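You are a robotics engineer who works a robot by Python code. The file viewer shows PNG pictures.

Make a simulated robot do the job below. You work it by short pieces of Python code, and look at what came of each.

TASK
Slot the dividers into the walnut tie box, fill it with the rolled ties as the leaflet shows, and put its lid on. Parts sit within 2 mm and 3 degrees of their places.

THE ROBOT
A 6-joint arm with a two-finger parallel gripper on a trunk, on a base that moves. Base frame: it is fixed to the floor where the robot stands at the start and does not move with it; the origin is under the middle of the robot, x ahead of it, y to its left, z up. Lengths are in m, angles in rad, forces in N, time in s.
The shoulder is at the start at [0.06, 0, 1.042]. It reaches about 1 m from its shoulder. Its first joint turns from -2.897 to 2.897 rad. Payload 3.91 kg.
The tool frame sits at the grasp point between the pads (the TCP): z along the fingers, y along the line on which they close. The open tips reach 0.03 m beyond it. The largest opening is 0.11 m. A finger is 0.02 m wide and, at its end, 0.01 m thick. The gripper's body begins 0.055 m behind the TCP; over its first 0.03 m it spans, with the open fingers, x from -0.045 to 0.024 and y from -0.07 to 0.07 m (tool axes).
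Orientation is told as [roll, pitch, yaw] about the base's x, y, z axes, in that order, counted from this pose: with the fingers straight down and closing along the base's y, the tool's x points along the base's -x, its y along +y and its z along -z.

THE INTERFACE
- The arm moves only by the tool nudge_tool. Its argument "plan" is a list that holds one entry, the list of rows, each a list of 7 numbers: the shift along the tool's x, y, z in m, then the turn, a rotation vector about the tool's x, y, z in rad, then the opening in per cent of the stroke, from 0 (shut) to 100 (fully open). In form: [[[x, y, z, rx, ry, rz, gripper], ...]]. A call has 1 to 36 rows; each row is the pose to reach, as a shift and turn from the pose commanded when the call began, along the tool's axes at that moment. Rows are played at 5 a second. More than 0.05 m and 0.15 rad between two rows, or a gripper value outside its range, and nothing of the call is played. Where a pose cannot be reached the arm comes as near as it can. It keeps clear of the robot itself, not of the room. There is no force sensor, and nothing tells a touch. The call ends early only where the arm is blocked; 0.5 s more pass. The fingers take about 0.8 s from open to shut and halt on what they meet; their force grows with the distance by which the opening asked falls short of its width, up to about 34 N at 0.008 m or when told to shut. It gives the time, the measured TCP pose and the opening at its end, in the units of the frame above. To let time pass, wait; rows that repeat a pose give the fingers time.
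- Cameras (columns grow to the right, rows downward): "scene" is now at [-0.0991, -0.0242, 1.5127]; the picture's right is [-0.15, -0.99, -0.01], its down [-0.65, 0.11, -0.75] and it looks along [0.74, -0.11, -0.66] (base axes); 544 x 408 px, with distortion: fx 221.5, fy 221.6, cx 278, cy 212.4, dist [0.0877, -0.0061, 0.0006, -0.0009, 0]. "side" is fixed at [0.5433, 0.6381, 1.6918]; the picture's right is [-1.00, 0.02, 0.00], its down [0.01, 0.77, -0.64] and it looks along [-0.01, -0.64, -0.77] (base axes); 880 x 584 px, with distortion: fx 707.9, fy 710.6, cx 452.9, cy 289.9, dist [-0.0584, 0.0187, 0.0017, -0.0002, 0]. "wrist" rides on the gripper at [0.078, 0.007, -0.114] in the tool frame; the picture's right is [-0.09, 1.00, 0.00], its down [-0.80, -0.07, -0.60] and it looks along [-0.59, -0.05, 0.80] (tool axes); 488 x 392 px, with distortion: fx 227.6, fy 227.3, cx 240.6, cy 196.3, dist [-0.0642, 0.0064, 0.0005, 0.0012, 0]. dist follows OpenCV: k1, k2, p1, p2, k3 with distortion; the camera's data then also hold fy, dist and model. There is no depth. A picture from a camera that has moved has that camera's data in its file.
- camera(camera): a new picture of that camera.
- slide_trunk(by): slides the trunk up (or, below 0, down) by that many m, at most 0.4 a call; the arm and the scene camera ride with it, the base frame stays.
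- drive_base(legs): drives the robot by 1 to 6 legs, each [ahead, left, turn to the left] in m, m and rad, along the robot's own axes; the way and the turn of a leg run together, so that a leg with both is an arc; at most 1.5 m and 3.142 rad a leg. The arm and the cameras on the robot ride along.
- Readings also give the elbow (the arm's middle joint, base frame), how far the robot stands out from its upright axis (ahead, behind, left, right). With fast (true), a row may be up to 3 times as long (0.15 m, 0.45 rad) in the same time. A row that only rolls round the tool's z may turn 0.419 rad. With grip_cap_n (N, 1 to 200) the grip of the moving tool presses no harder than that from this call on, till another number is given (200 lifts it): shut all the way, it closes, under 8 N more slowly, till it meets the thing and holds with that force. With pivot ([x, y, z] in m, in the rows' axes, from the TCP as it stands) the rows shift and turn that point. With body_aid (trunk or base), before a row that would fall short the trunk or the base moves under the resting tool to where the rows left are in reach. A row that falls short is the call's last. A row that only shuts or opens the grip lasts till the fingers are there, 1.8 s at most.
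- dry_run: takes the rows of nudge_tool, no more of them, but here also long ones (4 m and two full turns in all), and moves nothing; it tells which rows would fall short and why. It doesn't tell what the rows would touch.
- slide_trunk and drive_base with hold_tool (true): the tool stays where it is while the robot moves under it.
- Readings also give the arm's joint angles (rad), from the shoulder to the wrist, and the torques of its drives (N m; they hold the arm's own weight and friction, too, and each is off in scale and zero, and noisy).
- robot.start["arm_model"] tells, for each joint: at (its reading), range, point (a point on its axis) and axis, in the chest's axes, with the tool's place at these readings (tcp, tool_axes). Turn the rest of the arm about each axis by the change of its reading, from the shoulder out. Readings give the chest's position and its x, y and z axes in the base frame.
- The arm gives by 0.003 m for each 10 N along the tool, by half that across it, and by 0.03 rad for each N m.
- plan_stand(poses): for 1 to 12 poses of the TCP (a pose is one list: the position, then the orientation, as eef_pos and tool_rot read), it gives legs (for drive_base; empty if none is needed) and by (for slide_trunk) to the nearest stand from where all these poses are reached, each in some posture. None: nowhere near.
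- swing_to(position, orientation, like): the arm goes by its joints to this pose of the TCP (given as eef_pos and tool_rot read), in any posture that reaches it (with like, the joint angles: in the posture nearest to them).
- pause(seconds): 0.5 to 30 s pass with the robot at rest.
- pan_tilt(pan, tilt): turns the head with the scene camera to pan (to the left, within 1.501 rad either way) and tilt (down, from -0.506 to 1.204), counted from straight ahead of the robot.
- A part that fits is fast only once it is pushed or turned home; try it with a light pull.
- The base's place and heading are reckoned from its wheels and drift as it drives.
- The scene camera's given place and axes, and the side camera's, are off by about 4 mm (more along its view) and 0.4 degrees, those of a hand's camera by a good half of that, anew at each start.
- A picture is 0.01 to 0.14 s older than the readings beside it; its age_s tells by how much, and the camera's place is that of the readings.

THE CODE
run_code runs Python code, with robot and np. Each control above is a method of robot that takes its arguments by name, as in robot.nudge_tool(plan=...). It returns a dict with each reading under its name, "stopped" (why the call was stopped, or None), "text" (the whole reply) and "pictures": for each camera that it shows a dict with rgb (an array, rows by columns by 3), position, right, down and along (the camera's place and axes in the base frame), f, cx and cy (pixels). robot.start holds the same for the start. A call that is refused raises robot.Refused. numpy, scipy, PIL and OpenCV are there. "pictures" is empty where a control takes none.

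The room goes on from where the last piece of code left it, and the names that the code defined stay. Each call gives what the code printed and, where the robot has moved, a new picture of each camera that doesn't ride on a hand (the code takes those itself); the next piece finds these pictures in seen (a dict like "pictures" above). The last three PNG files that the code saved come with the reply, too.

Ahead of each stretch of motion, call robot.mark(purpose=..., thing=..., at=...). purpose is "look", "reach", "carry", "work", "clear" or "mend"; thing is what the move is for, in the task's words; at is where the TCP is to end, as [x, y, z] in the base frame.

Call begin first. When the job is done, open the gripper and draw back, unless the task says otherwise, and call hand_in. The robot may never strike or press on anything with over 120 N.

Request:
begin()

```text
The code runs in /workdir/runs/start0.
clock: 0.0
eef_pos: [0.2789, 0.3889, 1.091]
tool_rot: [0.0, 0.001, -0.001]
grip_width: 0.11
joint angles: [-1.189, 0.426, 0.0, 1.484, 0.005, 1.239, 1.187]
joint torques: [-0.75, -14.85, -0.92, -8.16, -0.89, 0.0, -0.06]
elbow: [0.1077, 0.125, 1.4515]
trunk travel left (down, up): [-0.457, 0.083]
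robot x, y, heading: [-0.0016, -0.0019, 0.002]
stands out: [0.325, 0.282, 0.463, 0.282]
chest position: [-0.0094, -0.0079, 1.0456]
chest axes: [[1.0, -0.0001, 0.0085], [0.0, 1.0, 0.0074], [-0.0085, -0.0074, 0.9999]]
head pan, tilt: [-0.155, 0.73]
at 0 s; pictures: scene, side
```

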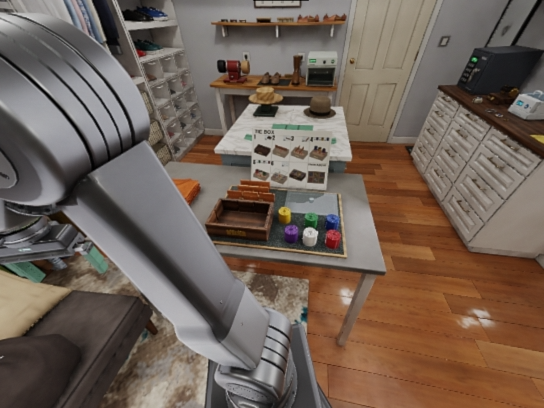

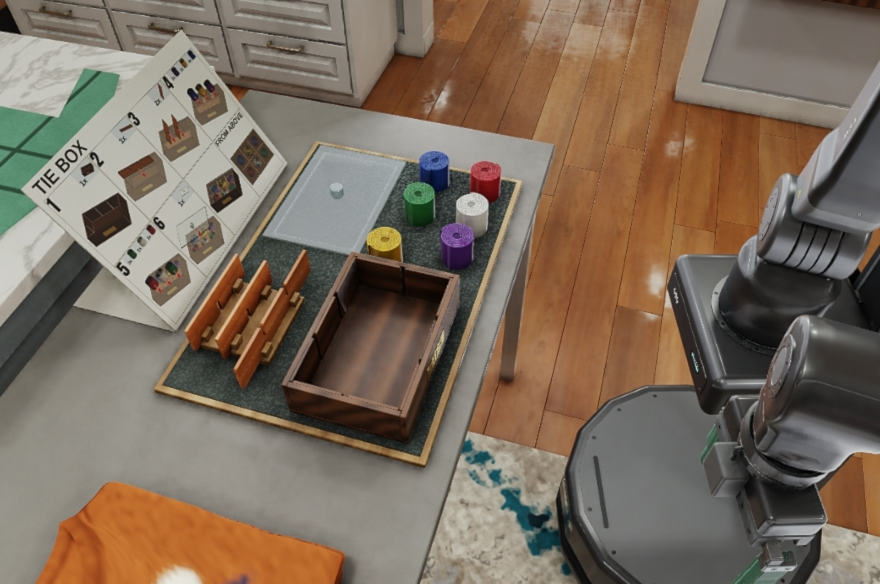

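```python
import cv2, json
from PIL import Image
print(robot.start.keys())
print(robot.start['text'])
print(robot.start['arm_model'])
for k,p in robot.start['pictures'].items():
    print(k,{a:b for a,b in p.items() if a!='rgb'})
def up(p,box,s,name):
    im=Image.fromarray(p['rgb'] if isinstance(p,dict) else p).crop(box)
    im=im.resize((int(im.width*s),int(im.height*s)),Image.LANCZOS); im.save(name); return name
S0=robot.start['pictures']
up(S0['side'],(10,20,300,340),4,'a.png')
up(S0['side'],(140,120,540,480),3,'b.png')
up(S0['scene'],(190,110,370,270),6,'c.png')
```

```text
dict_keys(['stopped', 'text', 'clock', 'eef_pos', 'tool_rot', 'grip_width', 'joint angles', 'joint torques', 'elbow', 'trunk travel left (down, up)', 'robot x, y, heading', 'stands out', 'chest position', 'chest axes', 'head pan, tilt', 'pictures', 'arm_model'])
clock: 0.0
eef_pos: [0.2789, 0.3889, 1.091]
tool_rot: [0.0, 0.001, -0.001]
grip_width: 0.11
joint angles: [-1.189, 0.426, 0.0, 1.484, 0.005, 1.239, 1.187]
joint torques: [-0.75, -14.85, -0.92, -8.16, -0.89, 0.0, -0.06]
elbow: [0.1077, 0.125, 1.4515]
trunk travel left (down, up): [-0.457, 0.083]
robot x, y, heading: [-0.0016, -0.0019, 0.002]
stands out: [0.325, 0.282, 0.463, 0.282]
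chest position: [-0.0094, -0.0079, 1.0456]
chest axes: [[1.0, -0.0001, 0.0085], [0.0, 1.0, 0.0074], [-0.0085, -0.0074, 0.9999]]
head pan, tilt: [-0.155, 0.73]
{'at': [-1.18927, 0.42586, 0.0, 1.4844, 0.00506, 1.23988, 1.1877], 'range': [[-2.86234, 2.86234], [-1.46608, 2.05949], [0.0, 0.0], [0.03491, 2.6529], [-2.86234, 2.86234], [-2.00713, 2.00713], [-3.00197, 3.00197]], 'point': [[0.0673, 0.0063, -0.1842], [0.0688, 0.0076, -0.0042], [0.0896, 0.058, 0.1127], [0.1214, 0.1332, 0.4067], [0.155, 0.218, 0.3203], [0.3006, 0.4073, 0.2359], [0.2995, 0.4063, 0.1659]], 'axis': [[-0.0085, -0.0074, -0.9999], [-0.9281, 0.3724, 0.0051], [0.0, 0.0, 0.0], [-0.9281, 0.3724, 0.0051], [0.3483, 0.8727, -0.3423], [-0.9274, 0.374, 0.0099], [-0.016, -0.0134, -0.9998]], 'slides': [False, False, False, False, False, False, False], 'tcp': [0.2973, 0.4045, 0.0309], 'tool_axes': [[-0.9999, 0.0002, 0.016], [0.0, 0.9999, -0.0134], [-0.016, -0.0134, -0.9998]]}
scene {'position': array([-0.0991, -0.0242,  1.5127]), 'right': array([-0.1549, -0.9879, -0.0086]), 'down': array([-0.6518,  0.1087, -0.7505]), 'along': array([ 0.7424, -0.1107, -0.6608]), 'f': 221.5, 'cx': 278.0, 'cy': 212.4, 'fy': 221.6, 'dist': array([ 0.0877, -0.0061,  0.0006, -0.0009,  0.    ]), 'model': 'radial', 'age_s': 0.028}
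wrist {'position': array([0.2018, 0.3942, 1.2057]), 'right': array([8.820e-02, 9.961e-01, 3.000e-04]), 'down': array([ 0.8013, -0.0712,  0.5942]), 'along': array([ 0.5919, -0.0522, -0.8044]), 'f': 227.6, 'cx': 240.6, 'cy': 196.3, 'fy': 227.3, 'dist': array([-0.0642,  0.0064,  0.0005,  0.0012,  0.    ]), 'model': 'radial', 'age_s': 0.047}
side {'position': array([0.5433, 0.6381, 1.6918]), 'right': array([-0.9998,  0.0182,  0.    ]), 'down': array([ 0.0139,  0.7662, -0.6425]), 'along': array([-0.0117, -0.6423, -0.7663]), 'f': 707.9, 'cx': 452.9, 'cy': 289.9, 'fy': 710.6, 'dist': array([-0.0584,  0.0187,  0.0017, -0.0002,  0.    ]), 'model': 'radial', 'age_s': 0.068}
at 0 s; pictures: a.png, b.png, c.png
```

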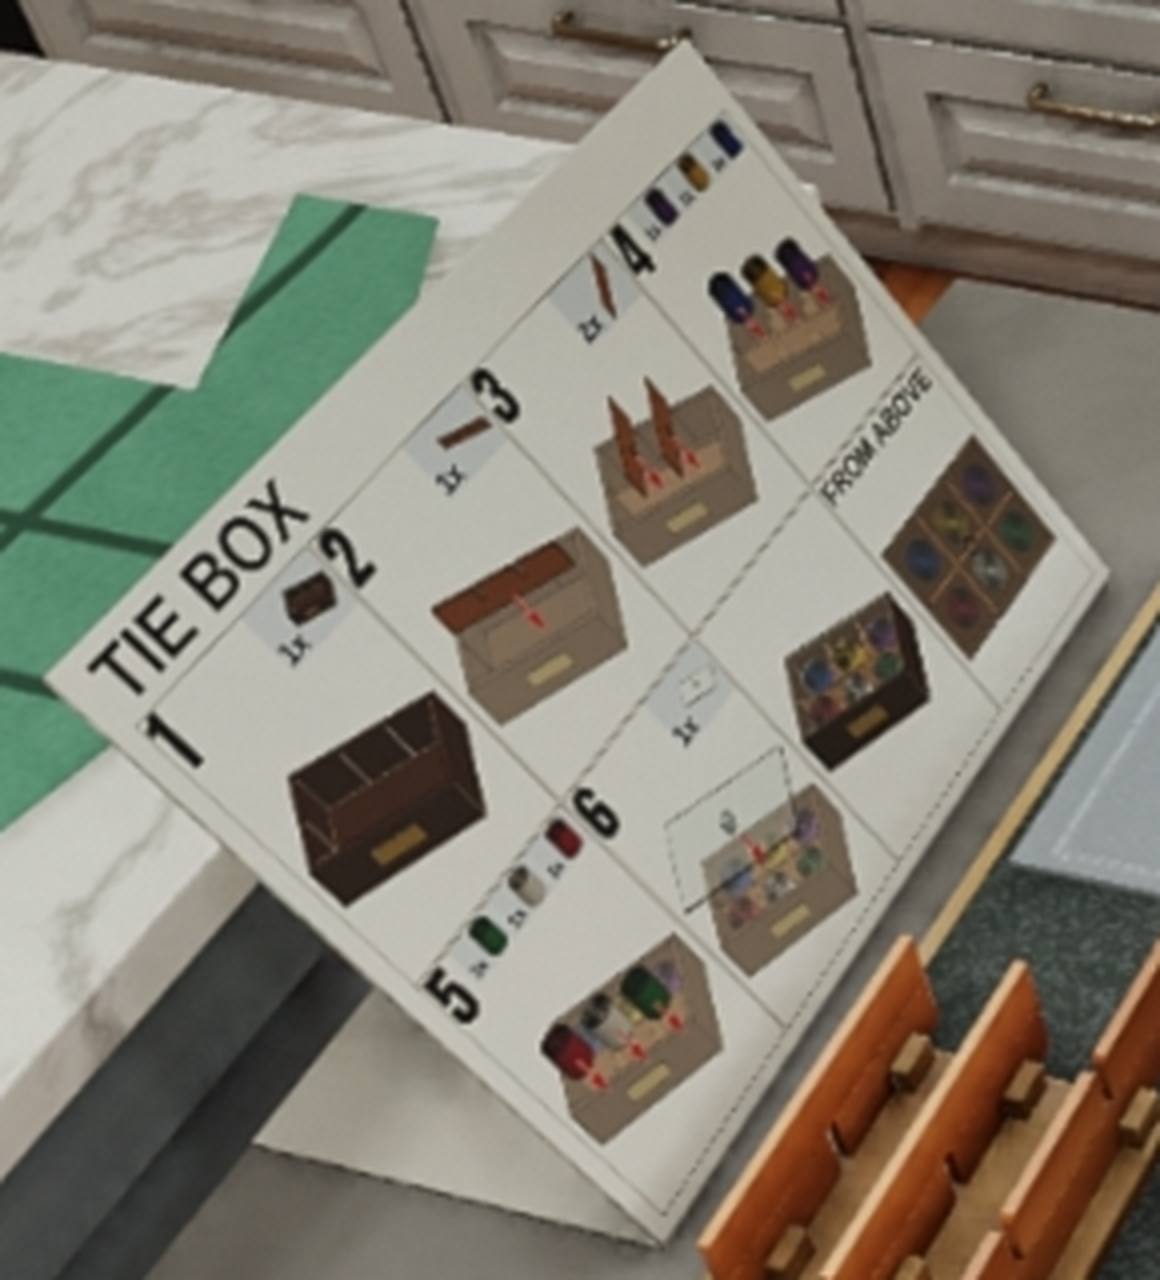

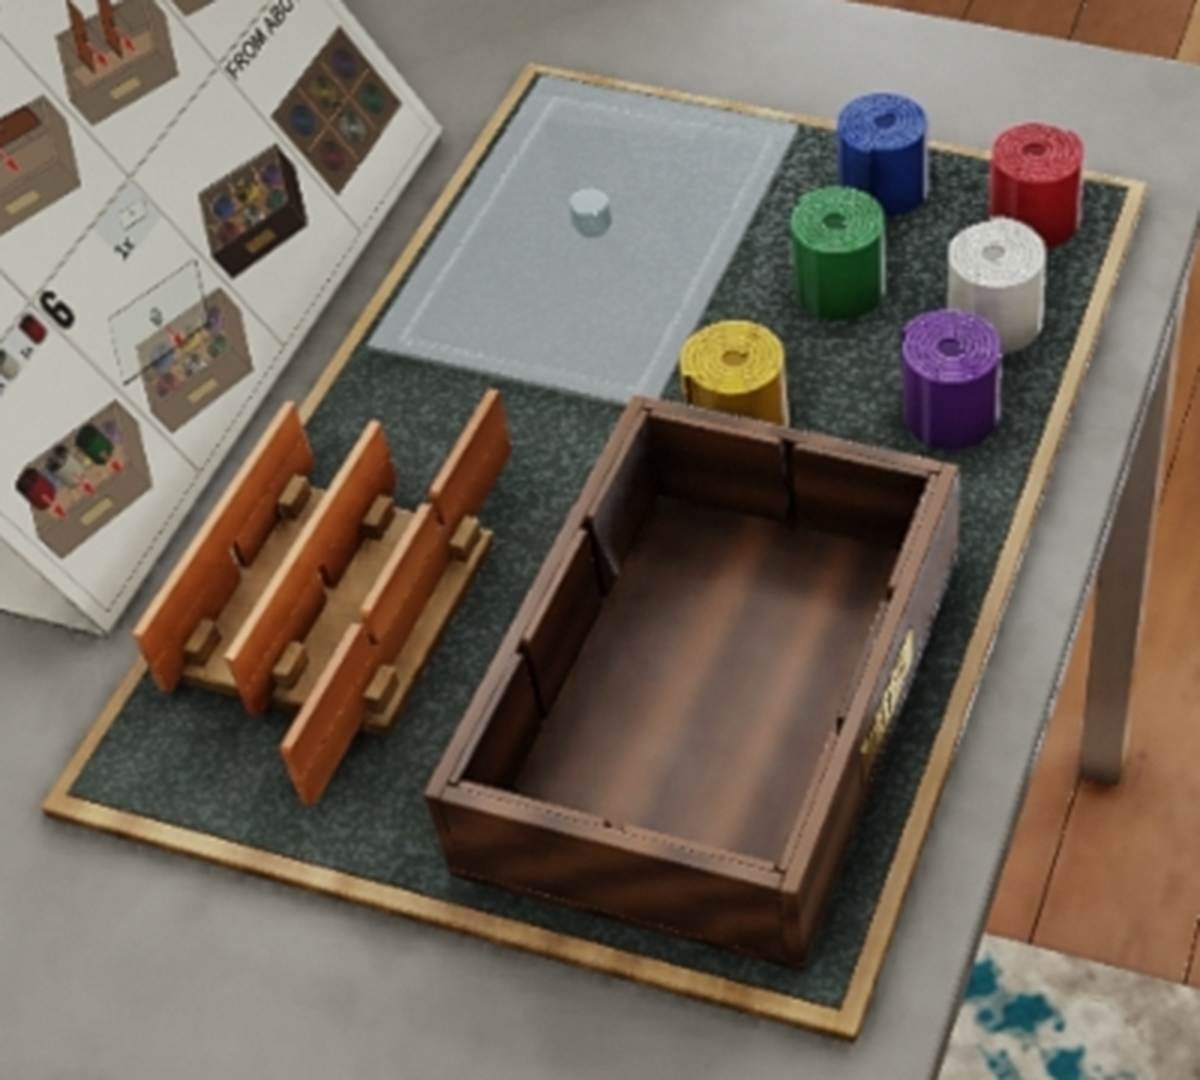

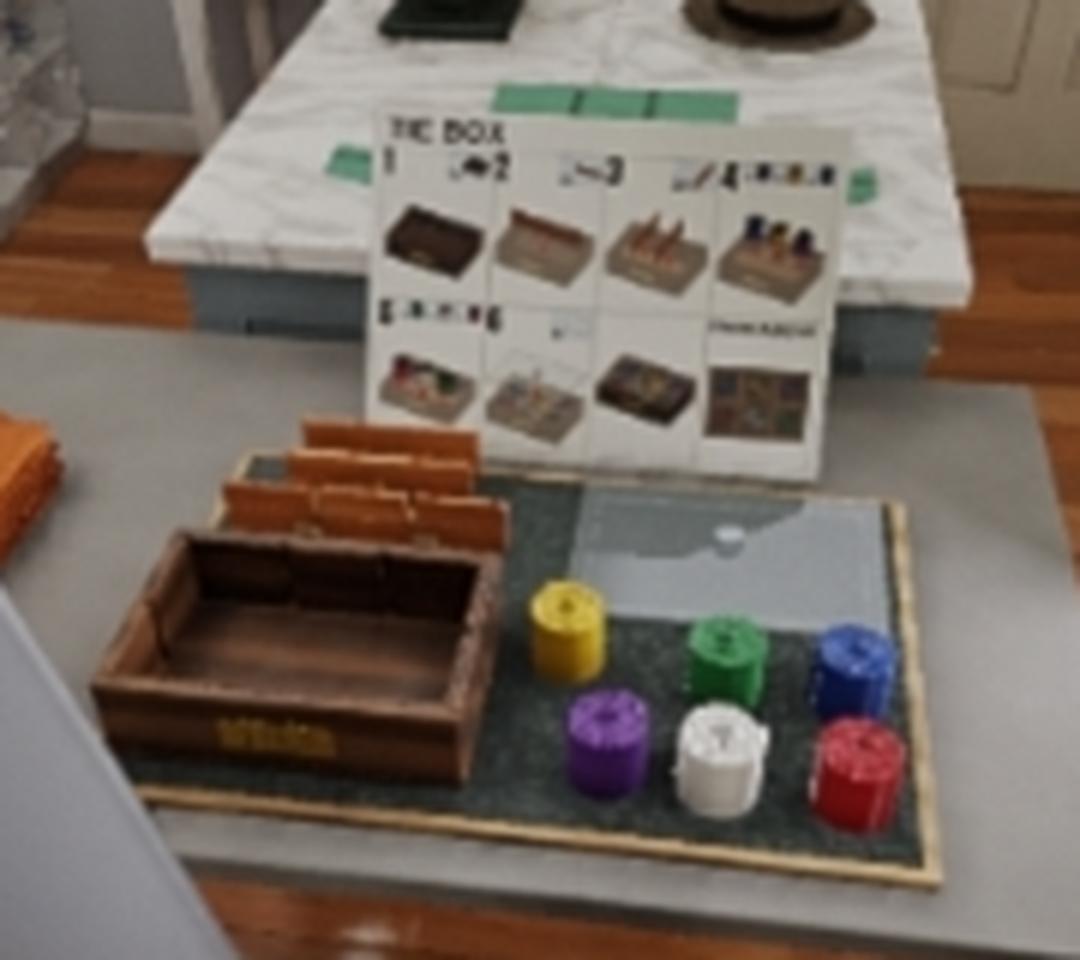

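```python
from scipy.spatial.transform import Rotation as Rot
from scipy.optimize import least_squares
np.set_printoptions(precision=4,suppress=True,linewidth=150)
def KD(p): return np.array([[p['f'],0,p['cx']],[0,p.get('fy',p['f']),p['cy']],[0,0,1.]]), np.array(p['dist'],float)
def CR(p):
    R=np.stack([p['right'],p['down'],p['along']],1); u,s,vt=np.linalg.svd(R); return u@vt
def ray(p,uv):
    K,D=KD(p); uv=np.array(uv,float).reshape(-1,1,2)
    n=cv2.undistortPointsIter(uv,K,D,None,None,(3,50,1e-9)).reshape(-1,2)
    d=np.c_[n,np.ones(len(n))]@CR(p).T
    return (d/np.linalg.norm(d,axis=1)[:,None])
def proj(p,X):
    K,D=KD(p); X=np.array(X,float).reshape(-1,3); c=(X-p['position'])@CR(p)
    return cv2.projectPoints(c,np.zeros(3),np.zeros(3),K,D)[0].reshape(-1,2)
def onz(p,uv,z):
    d=ray(p,uv); o=np.array(p['position']); return o+d*((z-o[2])/d[:,2])[:,None]
def tri(*obs):
    A=np.zeros((3,3));b=np.zeros(3)
    for p,uv in obs:
        d=ray(p,uv)[0];M=np.eye(3)-np.outer(d,d);A+=M;b+=M@p['position']
    X=np.linalg.solve(A,b)
    return X,[np.round(proj(p,X)[0]-uv,1) for p,uv in obs]
sd,sc=S0['side'],S0['scene']
B=lambda x,y:(140+(x+.5)/3-.5,120+(y+.5)/3-.5)
C=lambda x,y:(190+(x+.5)/6-.5,110+(y+.5)/6-.5)
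pairs={'mat FR':((1145,182),(940,882)),'mat BR':((530,66),(903,503)),'mat BL':((45,806),(243,455)),
'box FL':((798,892),(95,685)),'box FR':((957,466),(466,715)),'box BR':((636,397),(503,555)),'box BL':((426,796),(180,532)),
'yellow':((735,357),(567,603)),'purple':((952,346),(610,711)),'white':((995,253),(722,733)),'red':((1036,149),(862,742)),'green':((837,219),(728,637)),'blue':((884,119),(856,648)),
'knob':((590,201),(730,535)),'longL':((286,748),(226,485)),'longR':((495,392),(508,503)),'s1L':((230,657),(290,453)),'s1R':((375,423),(474,462)),'s2L':((140,633),(305,423)),'s2R':((291,403),(480,432))}
for k,(a,b) in pairs.items(): print(k,*tri((sd,B(*a)),(sc,C(*b))))
A_=lambda x,y:(10+x/4,20+y/4)
src=np.float32([A_(45,680),A_(686,40),A_(1110,575),A_(662,1247)])
H=cv2.getPerspectiveTransform(src,np.float32([[0,0],[1400,0],[1400,1000],[0,1000]]))
Image.fromarray(cv2.warpPerspective(sd['rgb'],H,(1400,1000),flags=cv2.INTER_CUBIC)).save('a.png')
up(S0['wrist'],(0,0,488,392),2,'b.png')
```

```text
mat FR [ 0.3956 -0.3657  0.8072] [array([0.6, 1. ]), array([ 0.3, -0.5])]
mat BR [ 0.7942 -0.4923  0.805 ] [array([0.3, 0.7]), array([ 0.2, -0.3])]
mat BL [0.9683 0.0829 0.8083] [array([1.9, 3.1]), array([ 0.5, -0.8])]
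box FL [0.5957 0.1715 0.8774] [array([0.6, 0.9]), array([ 0.2, -0.3])]
box FR [ 0.5217 -0.0725  0.8794] [array([-0.1, -0.1]), array([-0.,  0.])]
box BR [ 0.6877 -0.1215  0.8795] [array([0.4, 0.7]), array([ 0.1, -0.2])]
box BL [0.7639 0.1211 0.8763] [array([1.3, 2.1]), array([ 0.4, -0.6])]
yellow [ 0.6388 -0.1623  0.8667] [array([0.3, 0.5]), array([ 0.1, -0.2])]
purple [ 0.5221 -0.1705  0.8663] [array([-0.1, -0.2]), array([-0.1,  0.1])]
white [ 0.495  -0.243   0.8636] [array([0.6, 1.1]), array([ 0.3, -0.4])]
red [ 0.4682 -0.3295  0.8671] [array([0.2, 0.5]), array([ 0.1, -0.2])]
green [ 0.5849 -0.2714  0.8654] [array([0.4, 0.9]), array([ 0.2, -0.3])]
blue [ 0.5578 -0.3574  0.8667] [array([0.5, 1. ]), array([ 0.2, -0.4])]
knob [ 0.7334 -0.3164  0.8403] [array([0.7, 1.5]), array([ 0.3, -0.5])]
longL [0.8354 0.0884 0.867 ] [array([1.3, 2.2]), array([ 0.4, -0.6])]
longR [ 0.765  -0.1361  0.87  ] [array([0.2, 0.5]), array([ 0.1, -0.1])]
s1L [0.8721 0.0356 0.8677] [array([1. , 1.7]), array([ 0.3, -0.5])]
s1R [ 0.826  -0.1157  0.8702] [array([0.1, 0.2]), array([ 0., -0.])]
s2L [0.9188 0.0211 0.8673] [array([1.3, 2.2]), array([ 0.4, -0.6])]
s2R [ 0.8714 -0.1276  0.8713] [array([0.6, 1.3]), array([ 0.2, -0.4])]
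at 0 s; pictures: a.png, b.png
```

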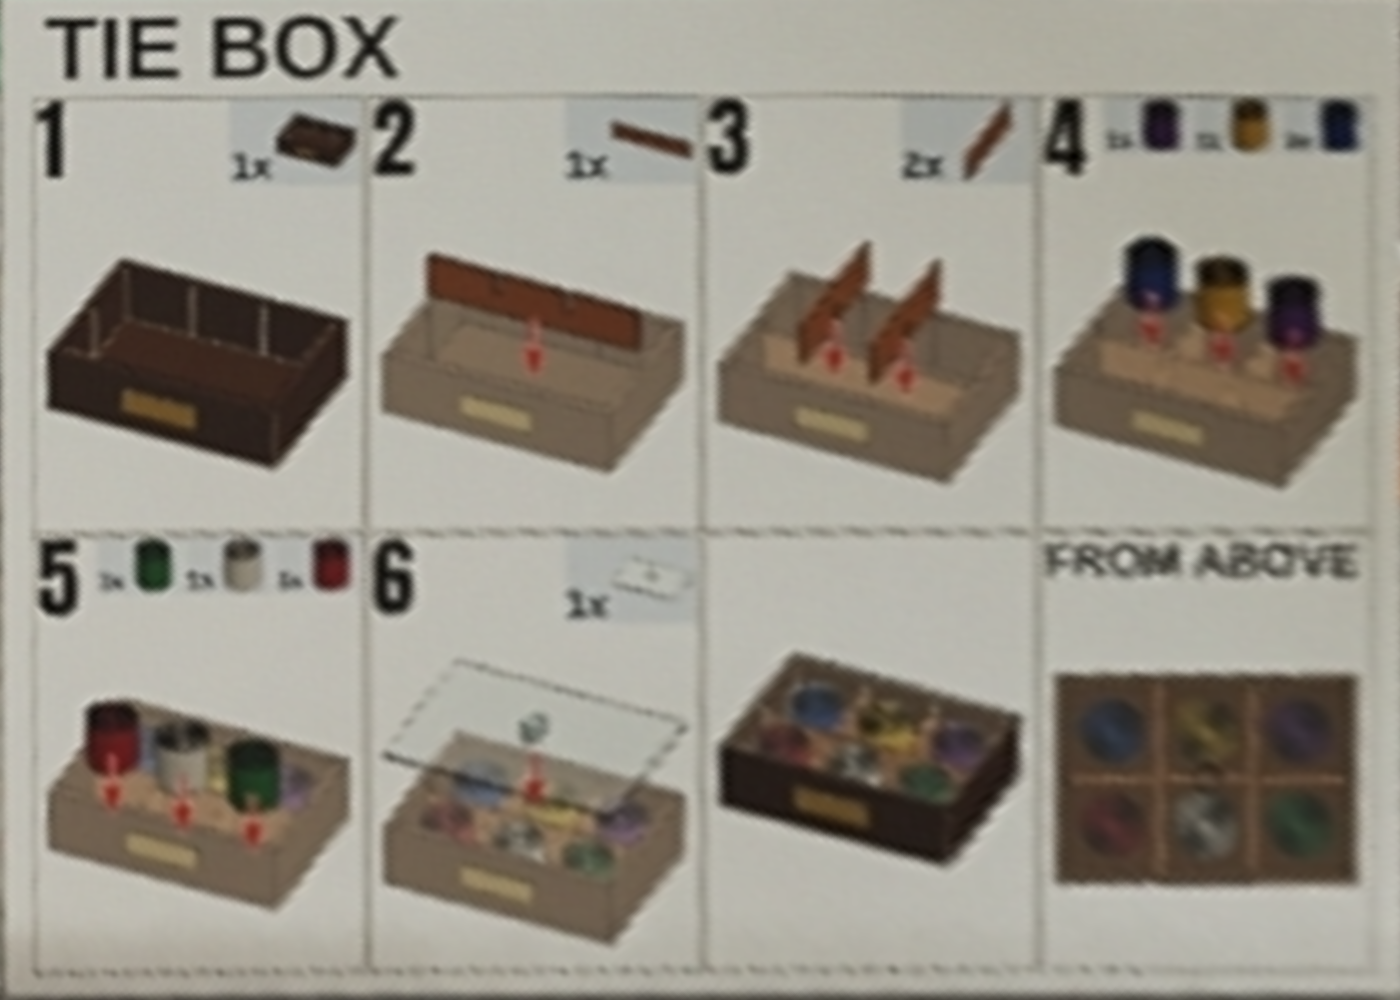

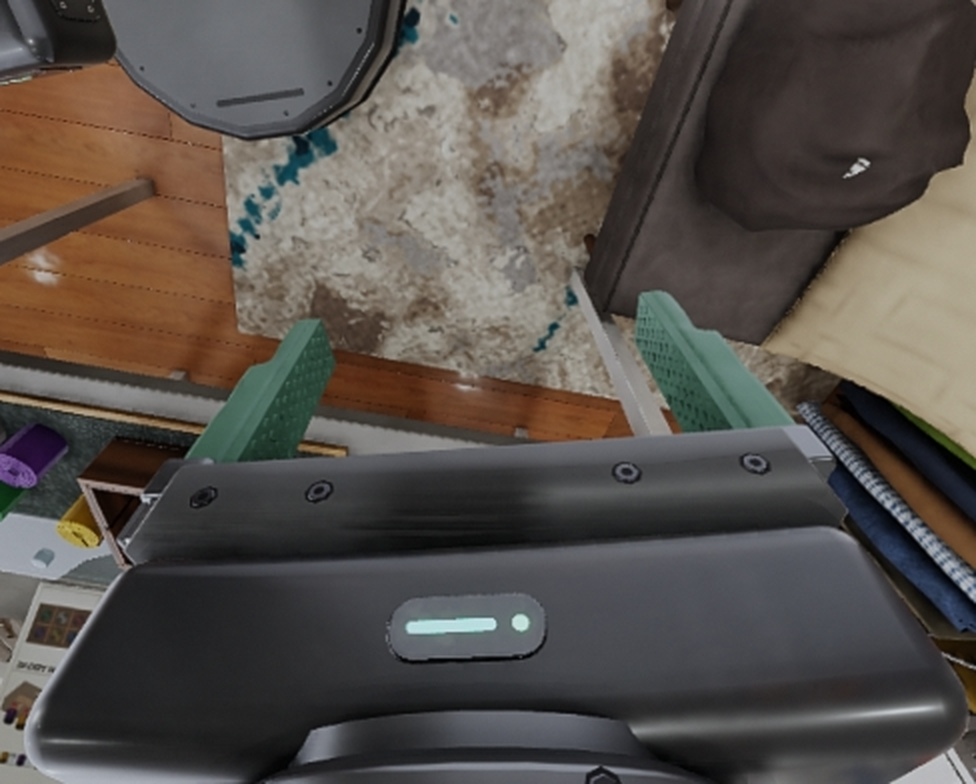

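```python
for k,(a,b) in {'leaf TL':(A_(45,680),C(376,104)),'leaf TR':(A_(686,40),C(850,132)),'leaf BR':(A_(1110,575),C(818,480))}.items(): print(k,*tri((sd,a),(sc,b)))
print('leaf BL',onz(sd,A_(662,1247),0.803))
print('table corner',*tri((sd,(554,145)),(sc,(386,270))))
print('table edge',onz(sd,[(554,145),(470,415),(418,583)],0.80))
print('leg foot',onz(sd,(507,378),0),onz(sc,(341,345),0))
for z in (0.7,0.75,0.8,0.85): print('plate',z,onz(sd,[(678,257),(708,385)],z))
yaw0=np.radians(-16.8)
poses=[[0.895,-0.053,0.875,0,0,yaw0+np.pi/2],[0.895,-0.053,1.0,0,0,yaw0+np.pi/2],[0.468,-0.33,0.86,0,0,yaw0],[0.733,-0.316,0.85,0,0,yaw0],[0.64,0.025,1.05,0,0,yaw0]]
print(robot.plan_stand(poses=poses))
up(sd,(640,220,880,584),3,'a.png')
up(sd,(270,240,470,450),5,'b.png')
up(sd,(175,240,325,400),7,'c.png')
```

```text
leaf TL [ 1.1086 -0.0712  1.0655] [array([0.3, 0.6]), array([ 0.1, -0.2])]
leaf TR [ 0.9843 -0.468   1.0635] [array([0.8, 2.4]), array([ 0.4, -0.8])]
leaf BR [ 0.8444 -0.4315  0.8013] [array([0.2, 0.4]), array([ 0.1, -0.1])]
leaf BL [[ 0.9679 -0.0296  0.803 ]]
table corner [ 0.321  -0.4861  0.7975] [array([-0.2, -0.5]), array([-0.2,  0.2])]
table edge [[ 0.3213 -0.4814  0.8   ]
 [ 0.5094  0.1241  0.8   ]
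 [ 0.5811  0.3578  0.8   ]]
leg foot [[ 0.3704 -0.4536  0.    ]] [[ 0.3465 -0.4651  0.    ]]
plate 0.7 [[ 0.0957 -0.2676  0.7   ]
 [ 0.1094  0.0187  0.7   ]]
plate 0.75 [[ 0.1183 -0.222   0.75  ]
 [ 0.1313  0.05    0.75  ]]
plate 0.8 [[ 0.1408 -0.1763  0.8   ]
 [ 0.1532  0.0812  0.8   ]]
plate 0.85 [[ 0.1634 -0.1306  0.85  ]
 [ 0.1751  0.1124  0.85  ]]
{'stopped': None, 'text': 'legs: [[0.225, 0.0, 0.0]]\nby: 0.0', 'legs': [[0.225, 0.0, 0.0]], 'by': 0.0, 'pictures': {}}
at 0 s; pictures: scene, side, a.png, b.png, c.png
```

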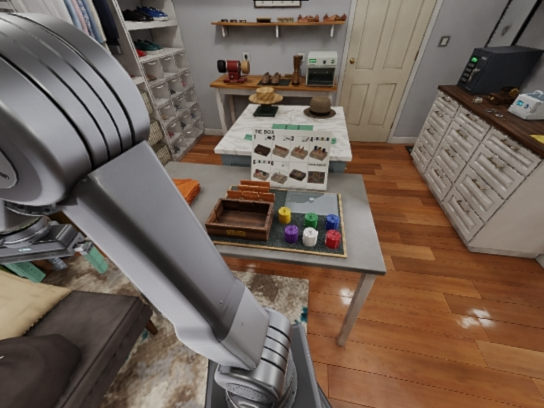

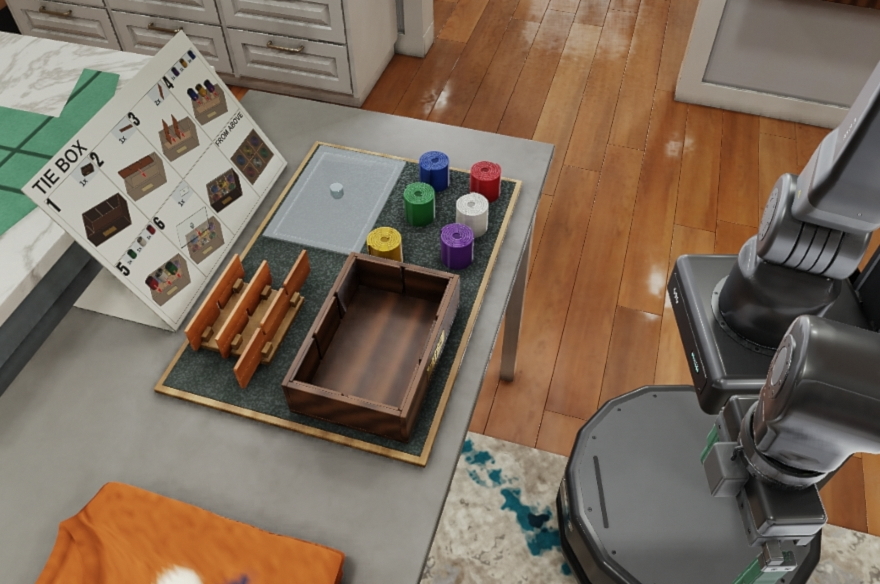

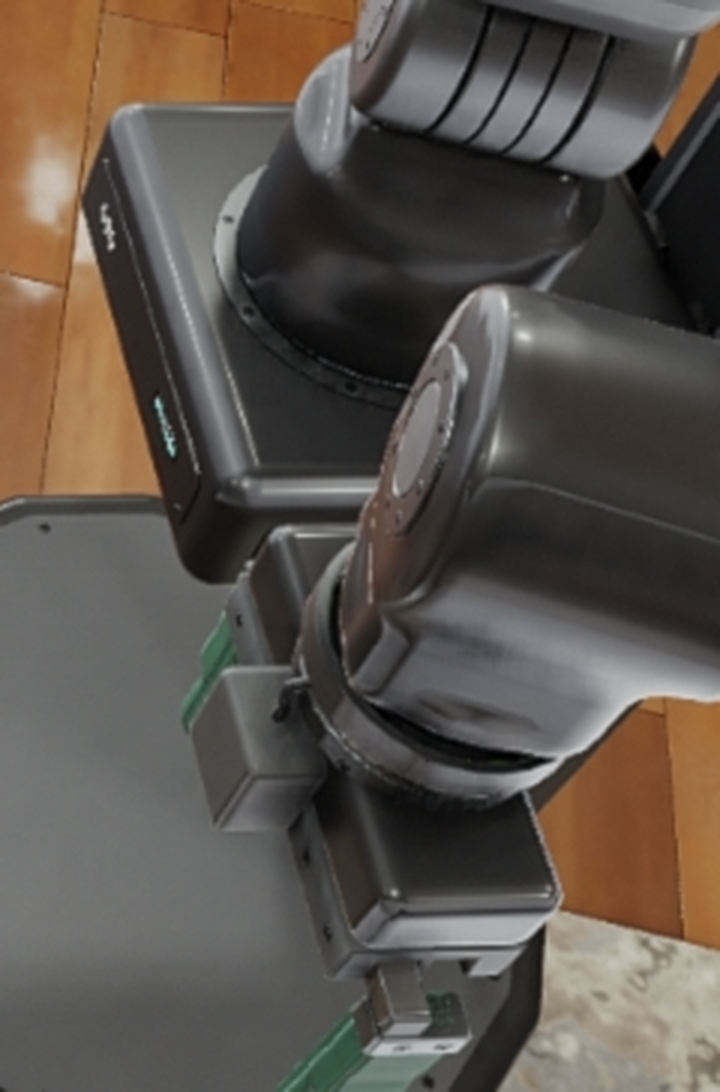

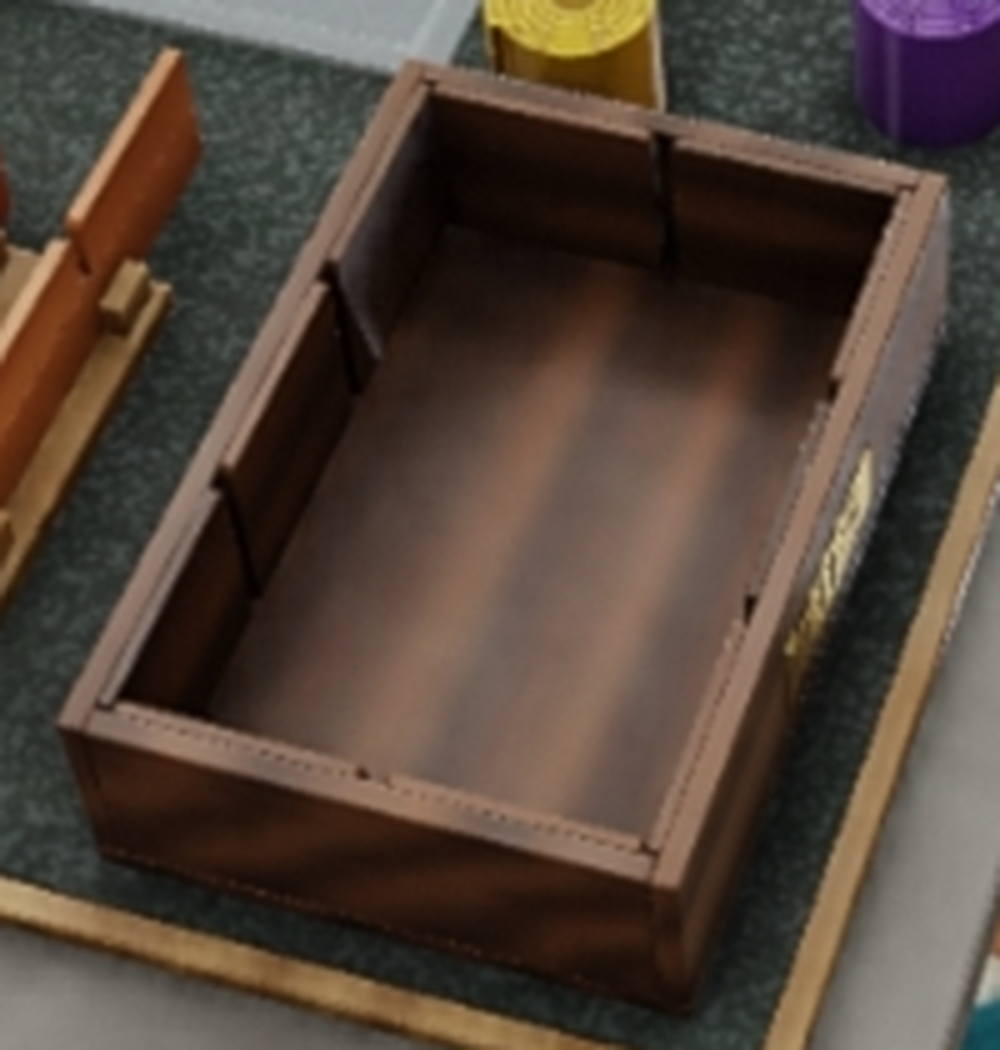

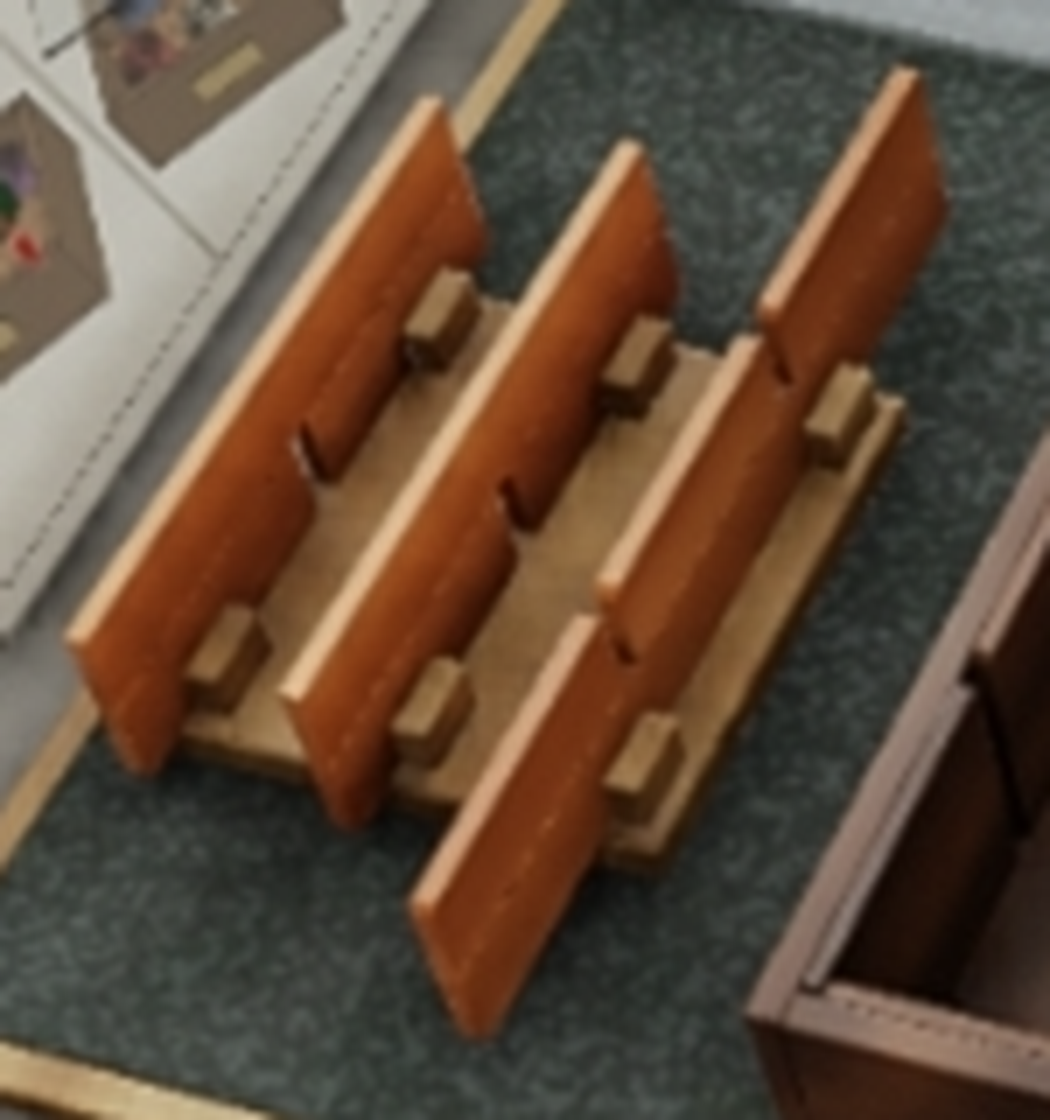

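```python
R0=np.diag([-1.,1,-1])
def RM(rpy): return Rot.from_euler('xyz',rpy).as_matrix()@R0
def RPY(R): return Rot.from_matrix(R@R0).as_euler('xyz')
def show(r):
    print({k:r.get(k) for k in ('stopped','clock','eef_pos','tool_rot','grip_width','joint angles','joint torques','trunk travel left (down, up)','robot x, y, heading')})
SH={}
def snap(name,cams=('wrist','side')):
    d={}
    for c in cams:
        r=robot.camera(camera=c); d[c]=r['pictures'][c]; d['r']={k:v for k,v in r.items() if k!='pictures'}
    SH[name]=d; return d
# extra still pictures of the untouched scene, averaged against grain
imgs=[robot.camera(camera='side')['pictures']['side']['rgb'].astype(float) for i in range(6)]
print('grain',np.std(imgs,0).mean())
side0=dict(sd); side0['rgb']=np.clip(np.mean(imgs,0)+.5,0,255).astype(np.uint8)
robot.mark(purpose='reach',thing='long divider',at=[0.80,-0.024,0.88])
r=robot.drive_base(legs=[[0.205,0,-0.29]]); print(r['text'])
d=snap('w0'); print(d['r']['text'])
up(d['wrist'],(0,0,488,392),2.5,'a.png')
```

```text
grain 0.6629814551443137
clock: 1.9
eef_pos: [0.5826, 0.2677, 1.0892]
tool_rot: [-0.001, 0.001, -0.281]
grip_width: 0.11
joint angles: [-1.203, 0.396, 0.0, 1.517, 0.0, 1.227, 1.203]
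joint torques: [-0.92, -14.17, -0.97, -8.08, -0.93, -0.01, -0.05]
elbow: [0.3378, 0.0507, 1.4568]
trunk travel left (down, up): [-0.457, 0.083]
robot x, y, heading: [0.2063, -0.0287, -0.282]
stands out: [0.327, 0.28, 0.464, 0.28]
chest position: [0.2069, -0.0279, 1.0468]
chest axes: [[0.9609, -0.2769, -0.0002], [0.2769, 0.9609, -0.0012], [0.0005, 0.0011, 1.0]]
head pan, tilt: [-0.155, 0.73]
taken
at 2 s; pictures: scene, side, a.png
```

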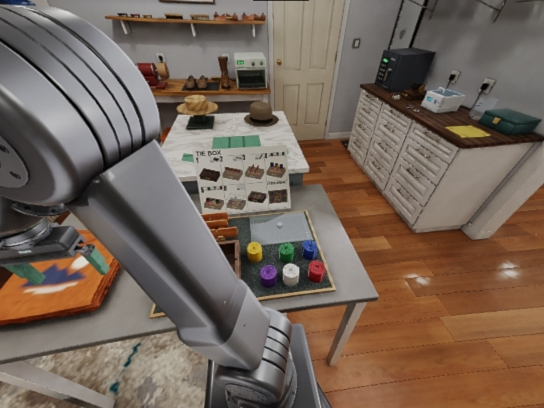

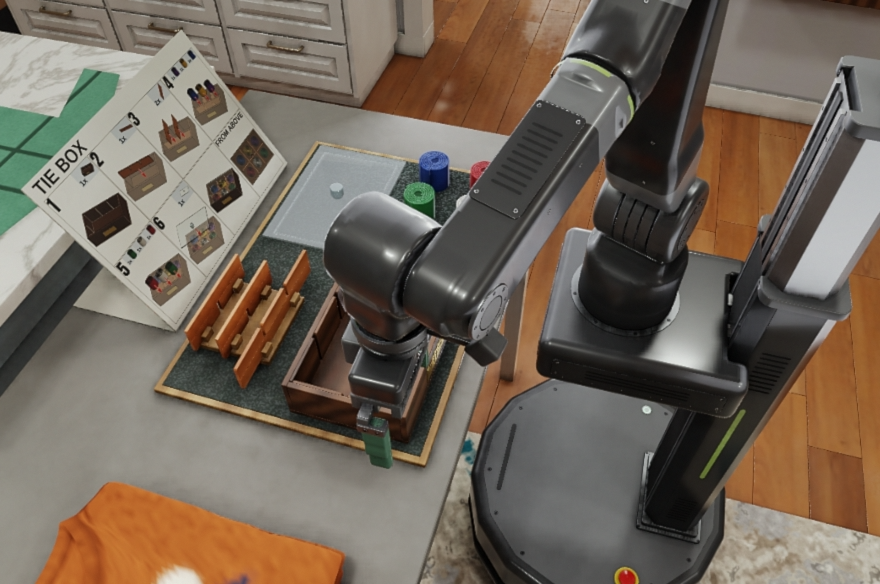

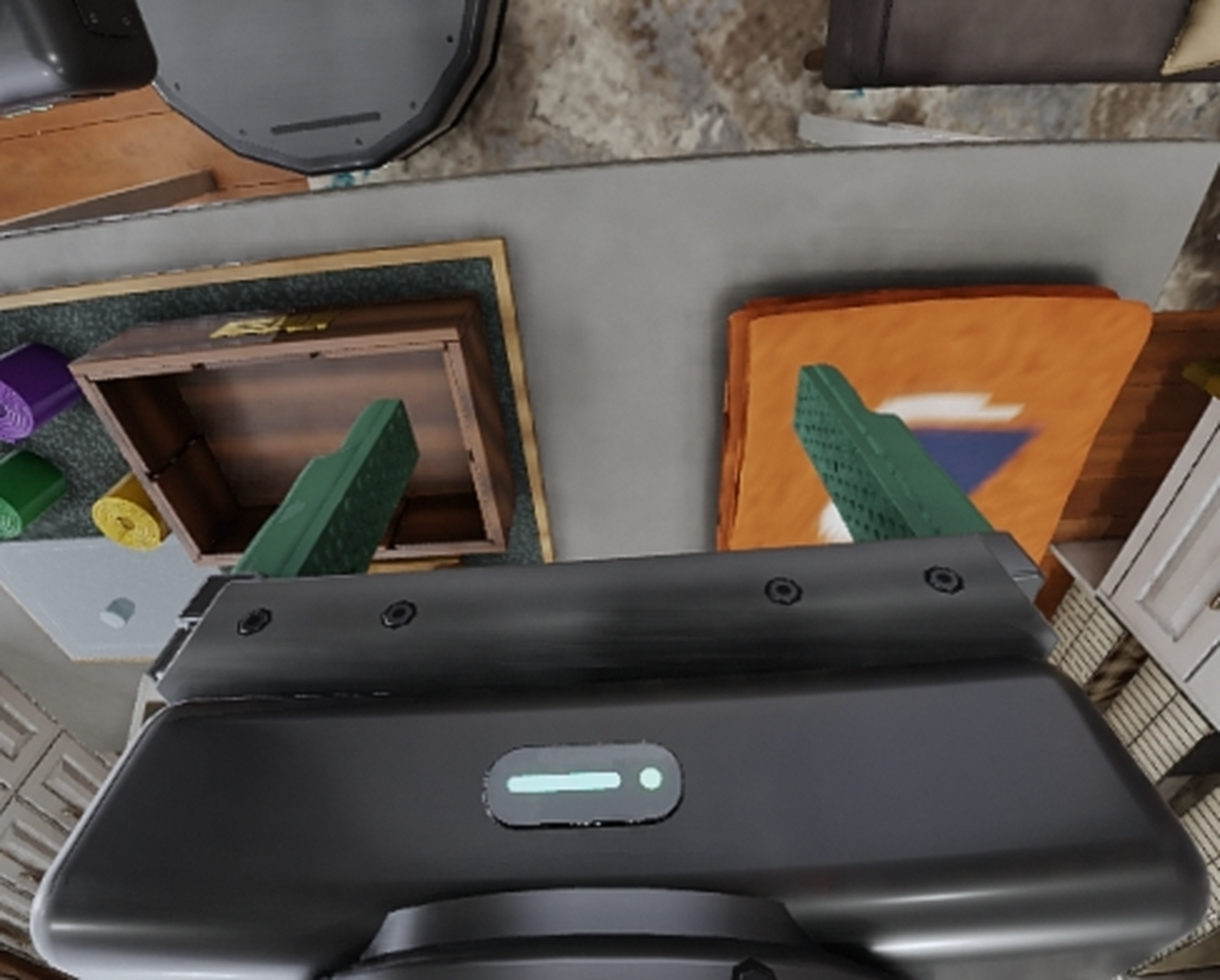

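```python
from scipy.interpolate import PchipInterpolator
def toolpose(r): return np.array(r['eef_pos'],float),RM(r['tool_rot'])
print(d['r'].keys())
last=r
p,R=toolpose(r); w=SH['w0']['wrist']
print(w['position'],R.T@(w['position']-p)); print(R.T@CR(w))
p_,R_=toolpose(robot.start); w_=S0['wrist']; print(R_.T@(w_['position']-p_)); print(R_.T@CR(w_))
CMD={'p':p.copy(),'R':R.copy(),'g':100.}
def make_rows(wps,v=0.036,w=0.135,minrows=2):
    """wps: list of (pos, rpy or R, grip). Smooth path through them from the commanded pose."""
    P=[CMD['p']];V=[np.zeros(3)];G=[CMD['g']];sp=[]
    for wp in wps:
        q,o,g=wp[:3]; sp.append(wp[3] if len(wp)>3 else v)
        Rw=np.array(o) if np.shape(o)==(3,3) else RM(o)
        P.append(np.array(q,float));V.append(Rot.from_matrix(CMD['R'].T@Rw).as_rotvec());G.append(G[-1] if g is None else g)
    P=np.array(P);V=np.array(V);G=np.array(G,float)
    seg=np.maximum(np.maximum(np.linalg.norm(np.diff(P,axis=0),axis=1)/np.array(sp),np.linalg.norm(np.diff(V,axis=0),axis=1)/w),0.3)
    T=np.r_[0,np.cumsum(seg)]
    X=np.c_[P,V,G]
    f=PchipInterpolator(T,X) if len(T)>2 else (lambda t:X[0]+np.outer(t/T[-1],X[1]-X[0]))
    n=max(minrows,int(np.ceil(T[-1]+1.0)))
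    while True:
        u=np.arange(1,n+1); wt=np.ones(n)
        if n>=3: wt[0]=.55; wt[-1]=.45
        t=np.cumsum(wt)/wt.sum()*T[-1]; Y=f(t)
        D=np.diff(np.vstack([X[0],Y]),axis=0)
        if np.linalg.norm(D[:,:3],axis=1).max()<0.048 and np.linalg.norm(D[:,3:6],axis=1).max()<0.147: break
        n+=1
    rows=np.c_[(Y[:,:3]-CMD['p'])@CMD['R'],Y[:,3:6],np.clip(Y[:,6],0,100)]
    return rows
def play(rows,**kw):
    global last
    rows=np.array(rows,float)
    r=robot.nudge_tool(plan=[rows.tolist()],**kw); last=r
    CMD['p']=CMD['p']+CMD['R']@rows[-1,:3]; CMD['R']=CMD['R']@Rot.from_rotvec(rows[-1,3:6]).as_matrix(); CMD['g']=rows[-1,6]
    p,R=toolpose(r)
    print('rows',len(rows),'stopped',r['stopped'],'pos',r['eef_pos'],'rot',r['tool_rot'],'grip',r['grip_width'],'err mm',np.round((p-CMD['p'])*1e3,2),'rot err',np.round(Rot.from_matrix(R@CMD['R'].T).as_rotvec(),4),'tq',r['joint torques'])
    if r['stopped']: print(r['text'])
    return r
def move(wps,v=0.036,w=0.135,minrows=2,**kw): return play(make_rows(wps,v,w,minrows),**kw)
def snap(name,cams=('wrist','side'),n=3):
    d={}
    for c in cams:
        ps=[robot.camera(camera=c)['pictures'][c] for i in range(n)]
        d[c]=dict(ps[-1]); d[c]['rgb']=np.clip(np.mean([q['rgb'].astype(float) for q in ps],0)+.5,0,255).astype(np.uint8)
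    d['r']={k:v for k,v in last.items() if k!='pictures'}; d['cmd']={k:np.copy(v) for k,v in CMD.items()}
    SH[name]=d; return d
rows=make_rows([([0.665,0.05,1.01],[0,0,yaw0+0.3],28)])
print(robot.dry_run(plan=[rows.tolist()])['text'])
r=play(rows); print(r['text'])
d=snap('w1'); up(d['wrist'],(0,0,488,250),3,'a.png')
```

```text
dict_keys(['stopped', 'text', 'taken'])
[0.5106 0.2977 1.2047] [ 0.0776  0.0087 -0.1154]
[[-0.0885 -0.7989 -0.595 ]
 [ 0.9961 -0.0716 -0.052 ]
 [-0.0011 -0.5972  0.8021]]
[ 0.0772  0.0052 -0.1146]
[[-0.0872 -0.8007 -0.5927]
 [ 0.9962 -0.0704 -0.0516]
 [-0.0004 -0.5949  0.8038]]
every row is in reach
rows 8 stopped None pos [0.6649, 0.0516, 1.0134] rot [0.0, 0.003, 0.008] grip 0.0312 err mm [-0.1  1.6  3.4] rot err [-0.      0.003   0.0012] tq [-1.35, -14.28, -1.15, -6.67, -0.88, -0.1, 0.0]
clock: 4.0
eef_pos: [0.6649, 0.0516, 1.0134]
tool_rot: [0.0, 0.003, 0.008]
grip_width: 0.0312
joint angles: [-0.672, 0.429, 0.0, 1.719, 0.002, 0.993, 0.384]
joint torques: [-1.35, -14.28, -1.15, -6.67, -0.88, -0.1, 0.0]
elbow: [0.386, 0.0065, 1.4541]
joints allow a turn about the tool's z of: [2.618, -3.316]
trunk travel left (down, up): [-0.457, 0.083]
robot x, y, heading: [0.2064, -0.0288, -0.282]
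stands out: [0.47, 0.28, 0.312, 0.28]
chest position: [0.2065, -0.0277, 1.047]
chest axes: [[0.961, -0.2767, -0.0005], [0.2767, 0.961, -0.0007], [0.0007, 0.0005, 1.0]]
head pan, tilt: [-0.155, 0.73]
at 4 s; pictures: scene, side, a.png
```

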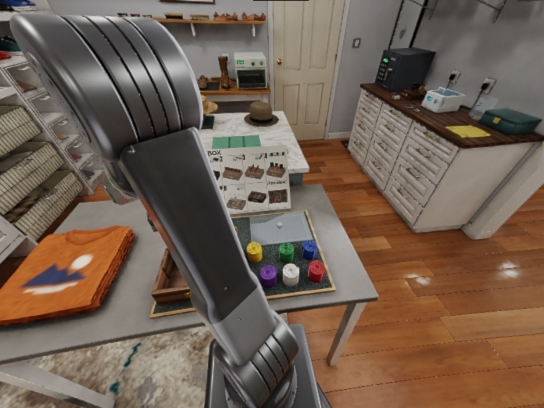

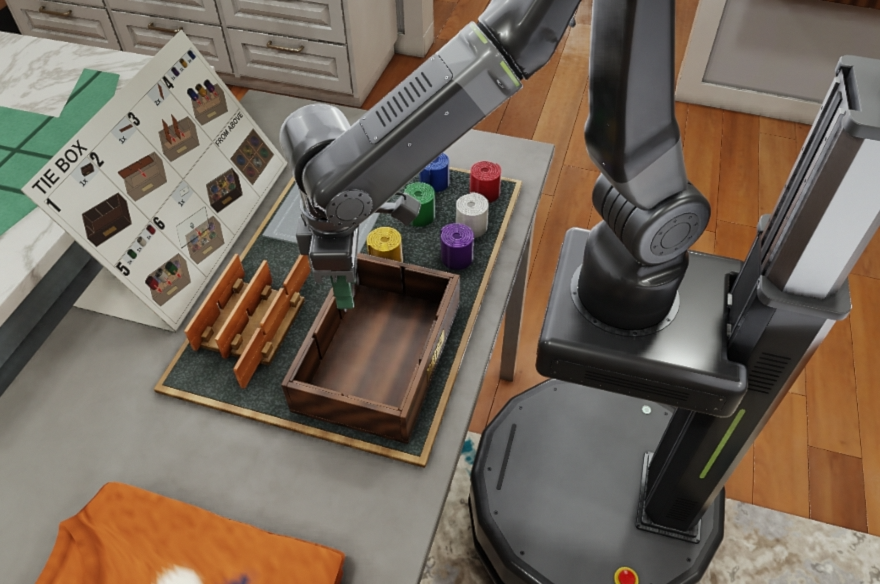

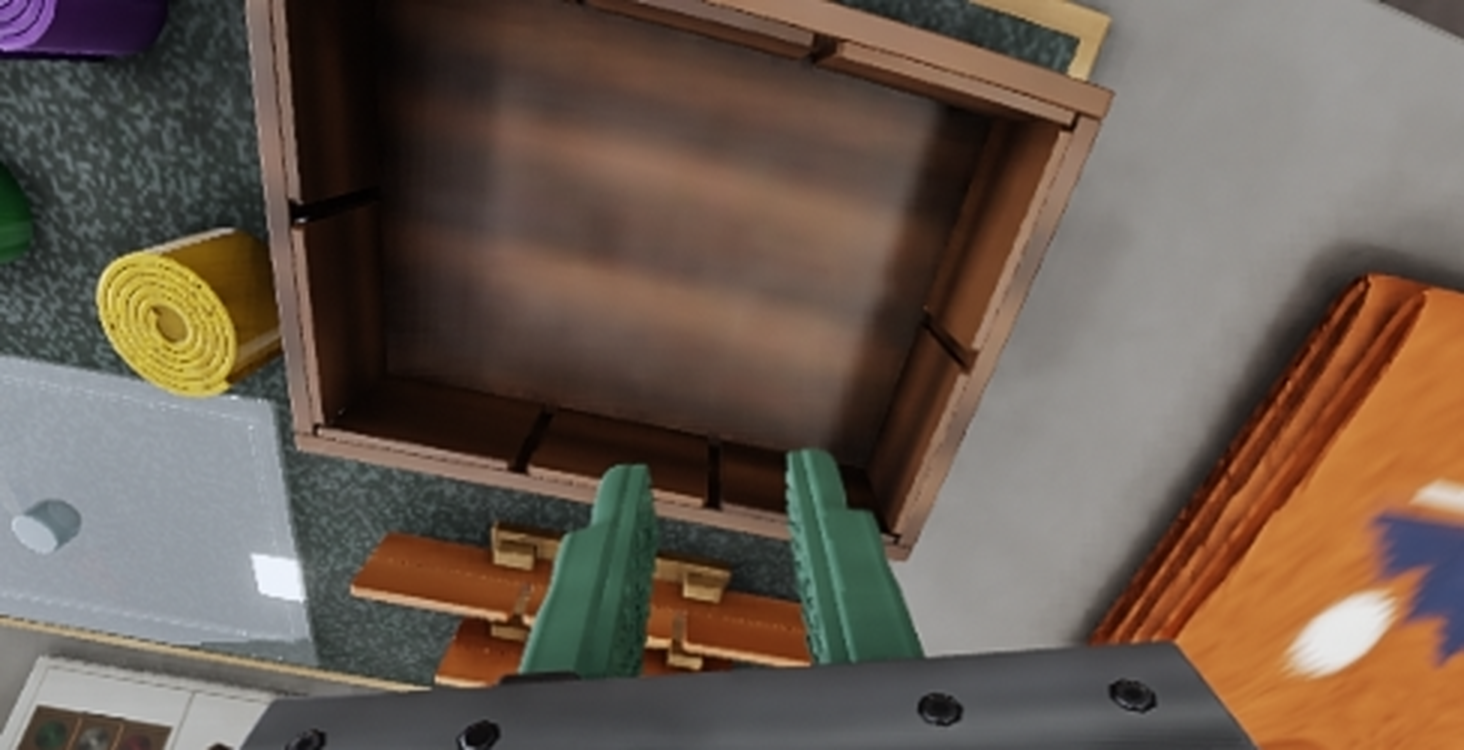

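```python
p,R=toolpose(last); w=SH['w1']['wrist']
print(w['position'],R.T@(w['position']-p)); print(R.T@CR(w))
rr=robot.camera(camera='wrist'); print({k:v for k,v in rr.items() if k!='pictures'}); print({k:v for k,v in rr['pictures']['wrist'].items() if k!='rgb'})
print({k:v for k,v in w.items() if k!='rgb'})
def upg(p,box,s,name,gam=0.7):
    a=(p['rgb'] if isinstance(p,dict) else p)
    a=(255*(a/255.)**gam).astype(np.uint8)
    im=Image.fromarray(a).crop(box); im=im.resize((int(im.width*s),int(im.height*s)),Image.BICUBIC); im.save(name)
upg(w,(70,0,230,180),7,'a.png'); upg(w,(220,0,380,200),6,'b.png')
```

```text
[0.5873 0.0568 1.128 ] [ 0.0779  0.0058 -0.1144]
[[-0.0898 -0.8003 -0.5928]
 [ 0.996  -0.0723 -0.0533]
 [-0.0002 -0.5952  0.8036]]
{'stopped': None, 'text': 'taken', 'taken': ''}
{'position': array([0.5873, 0.0568, 1.128 ]), 'right': array([ 0.0819,  0.9966, -0.0001]), 'down': array([ 0.8027, -0.0659,  0.5928]), 'along': array([ 0.5908, -0.0485, -0.8054]), 'f': 227.6, 'cx': 240.6, 'cy': 196.3, 'fy': 227.3, 'dist': array([-0.0642,  0.0064,  0.0005,  0.0012,  0.    ]), 'model': 'radial', 'age_s': 0.027}
{'position': array([0.5873, 0.0568, 1.128 ]), 'right': array([ 0.0819,  0.9966, -0.0001]), 'down': array([ 0.8027, -0.0659,  0.5928]), 'along': array([ 0.5908, -0.0485, -0.8054]), 'f': 227.6, 'cx': 240.6, 'cy': 196.3, 'fy': 227.3, 'dist': array([-0.0642,  0.0064,  0.0005,  0.0012,  0.    ]), 'model': 'radial', 'age_s': 0.027}
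at 4 s; pictures: a.png, b.png
```

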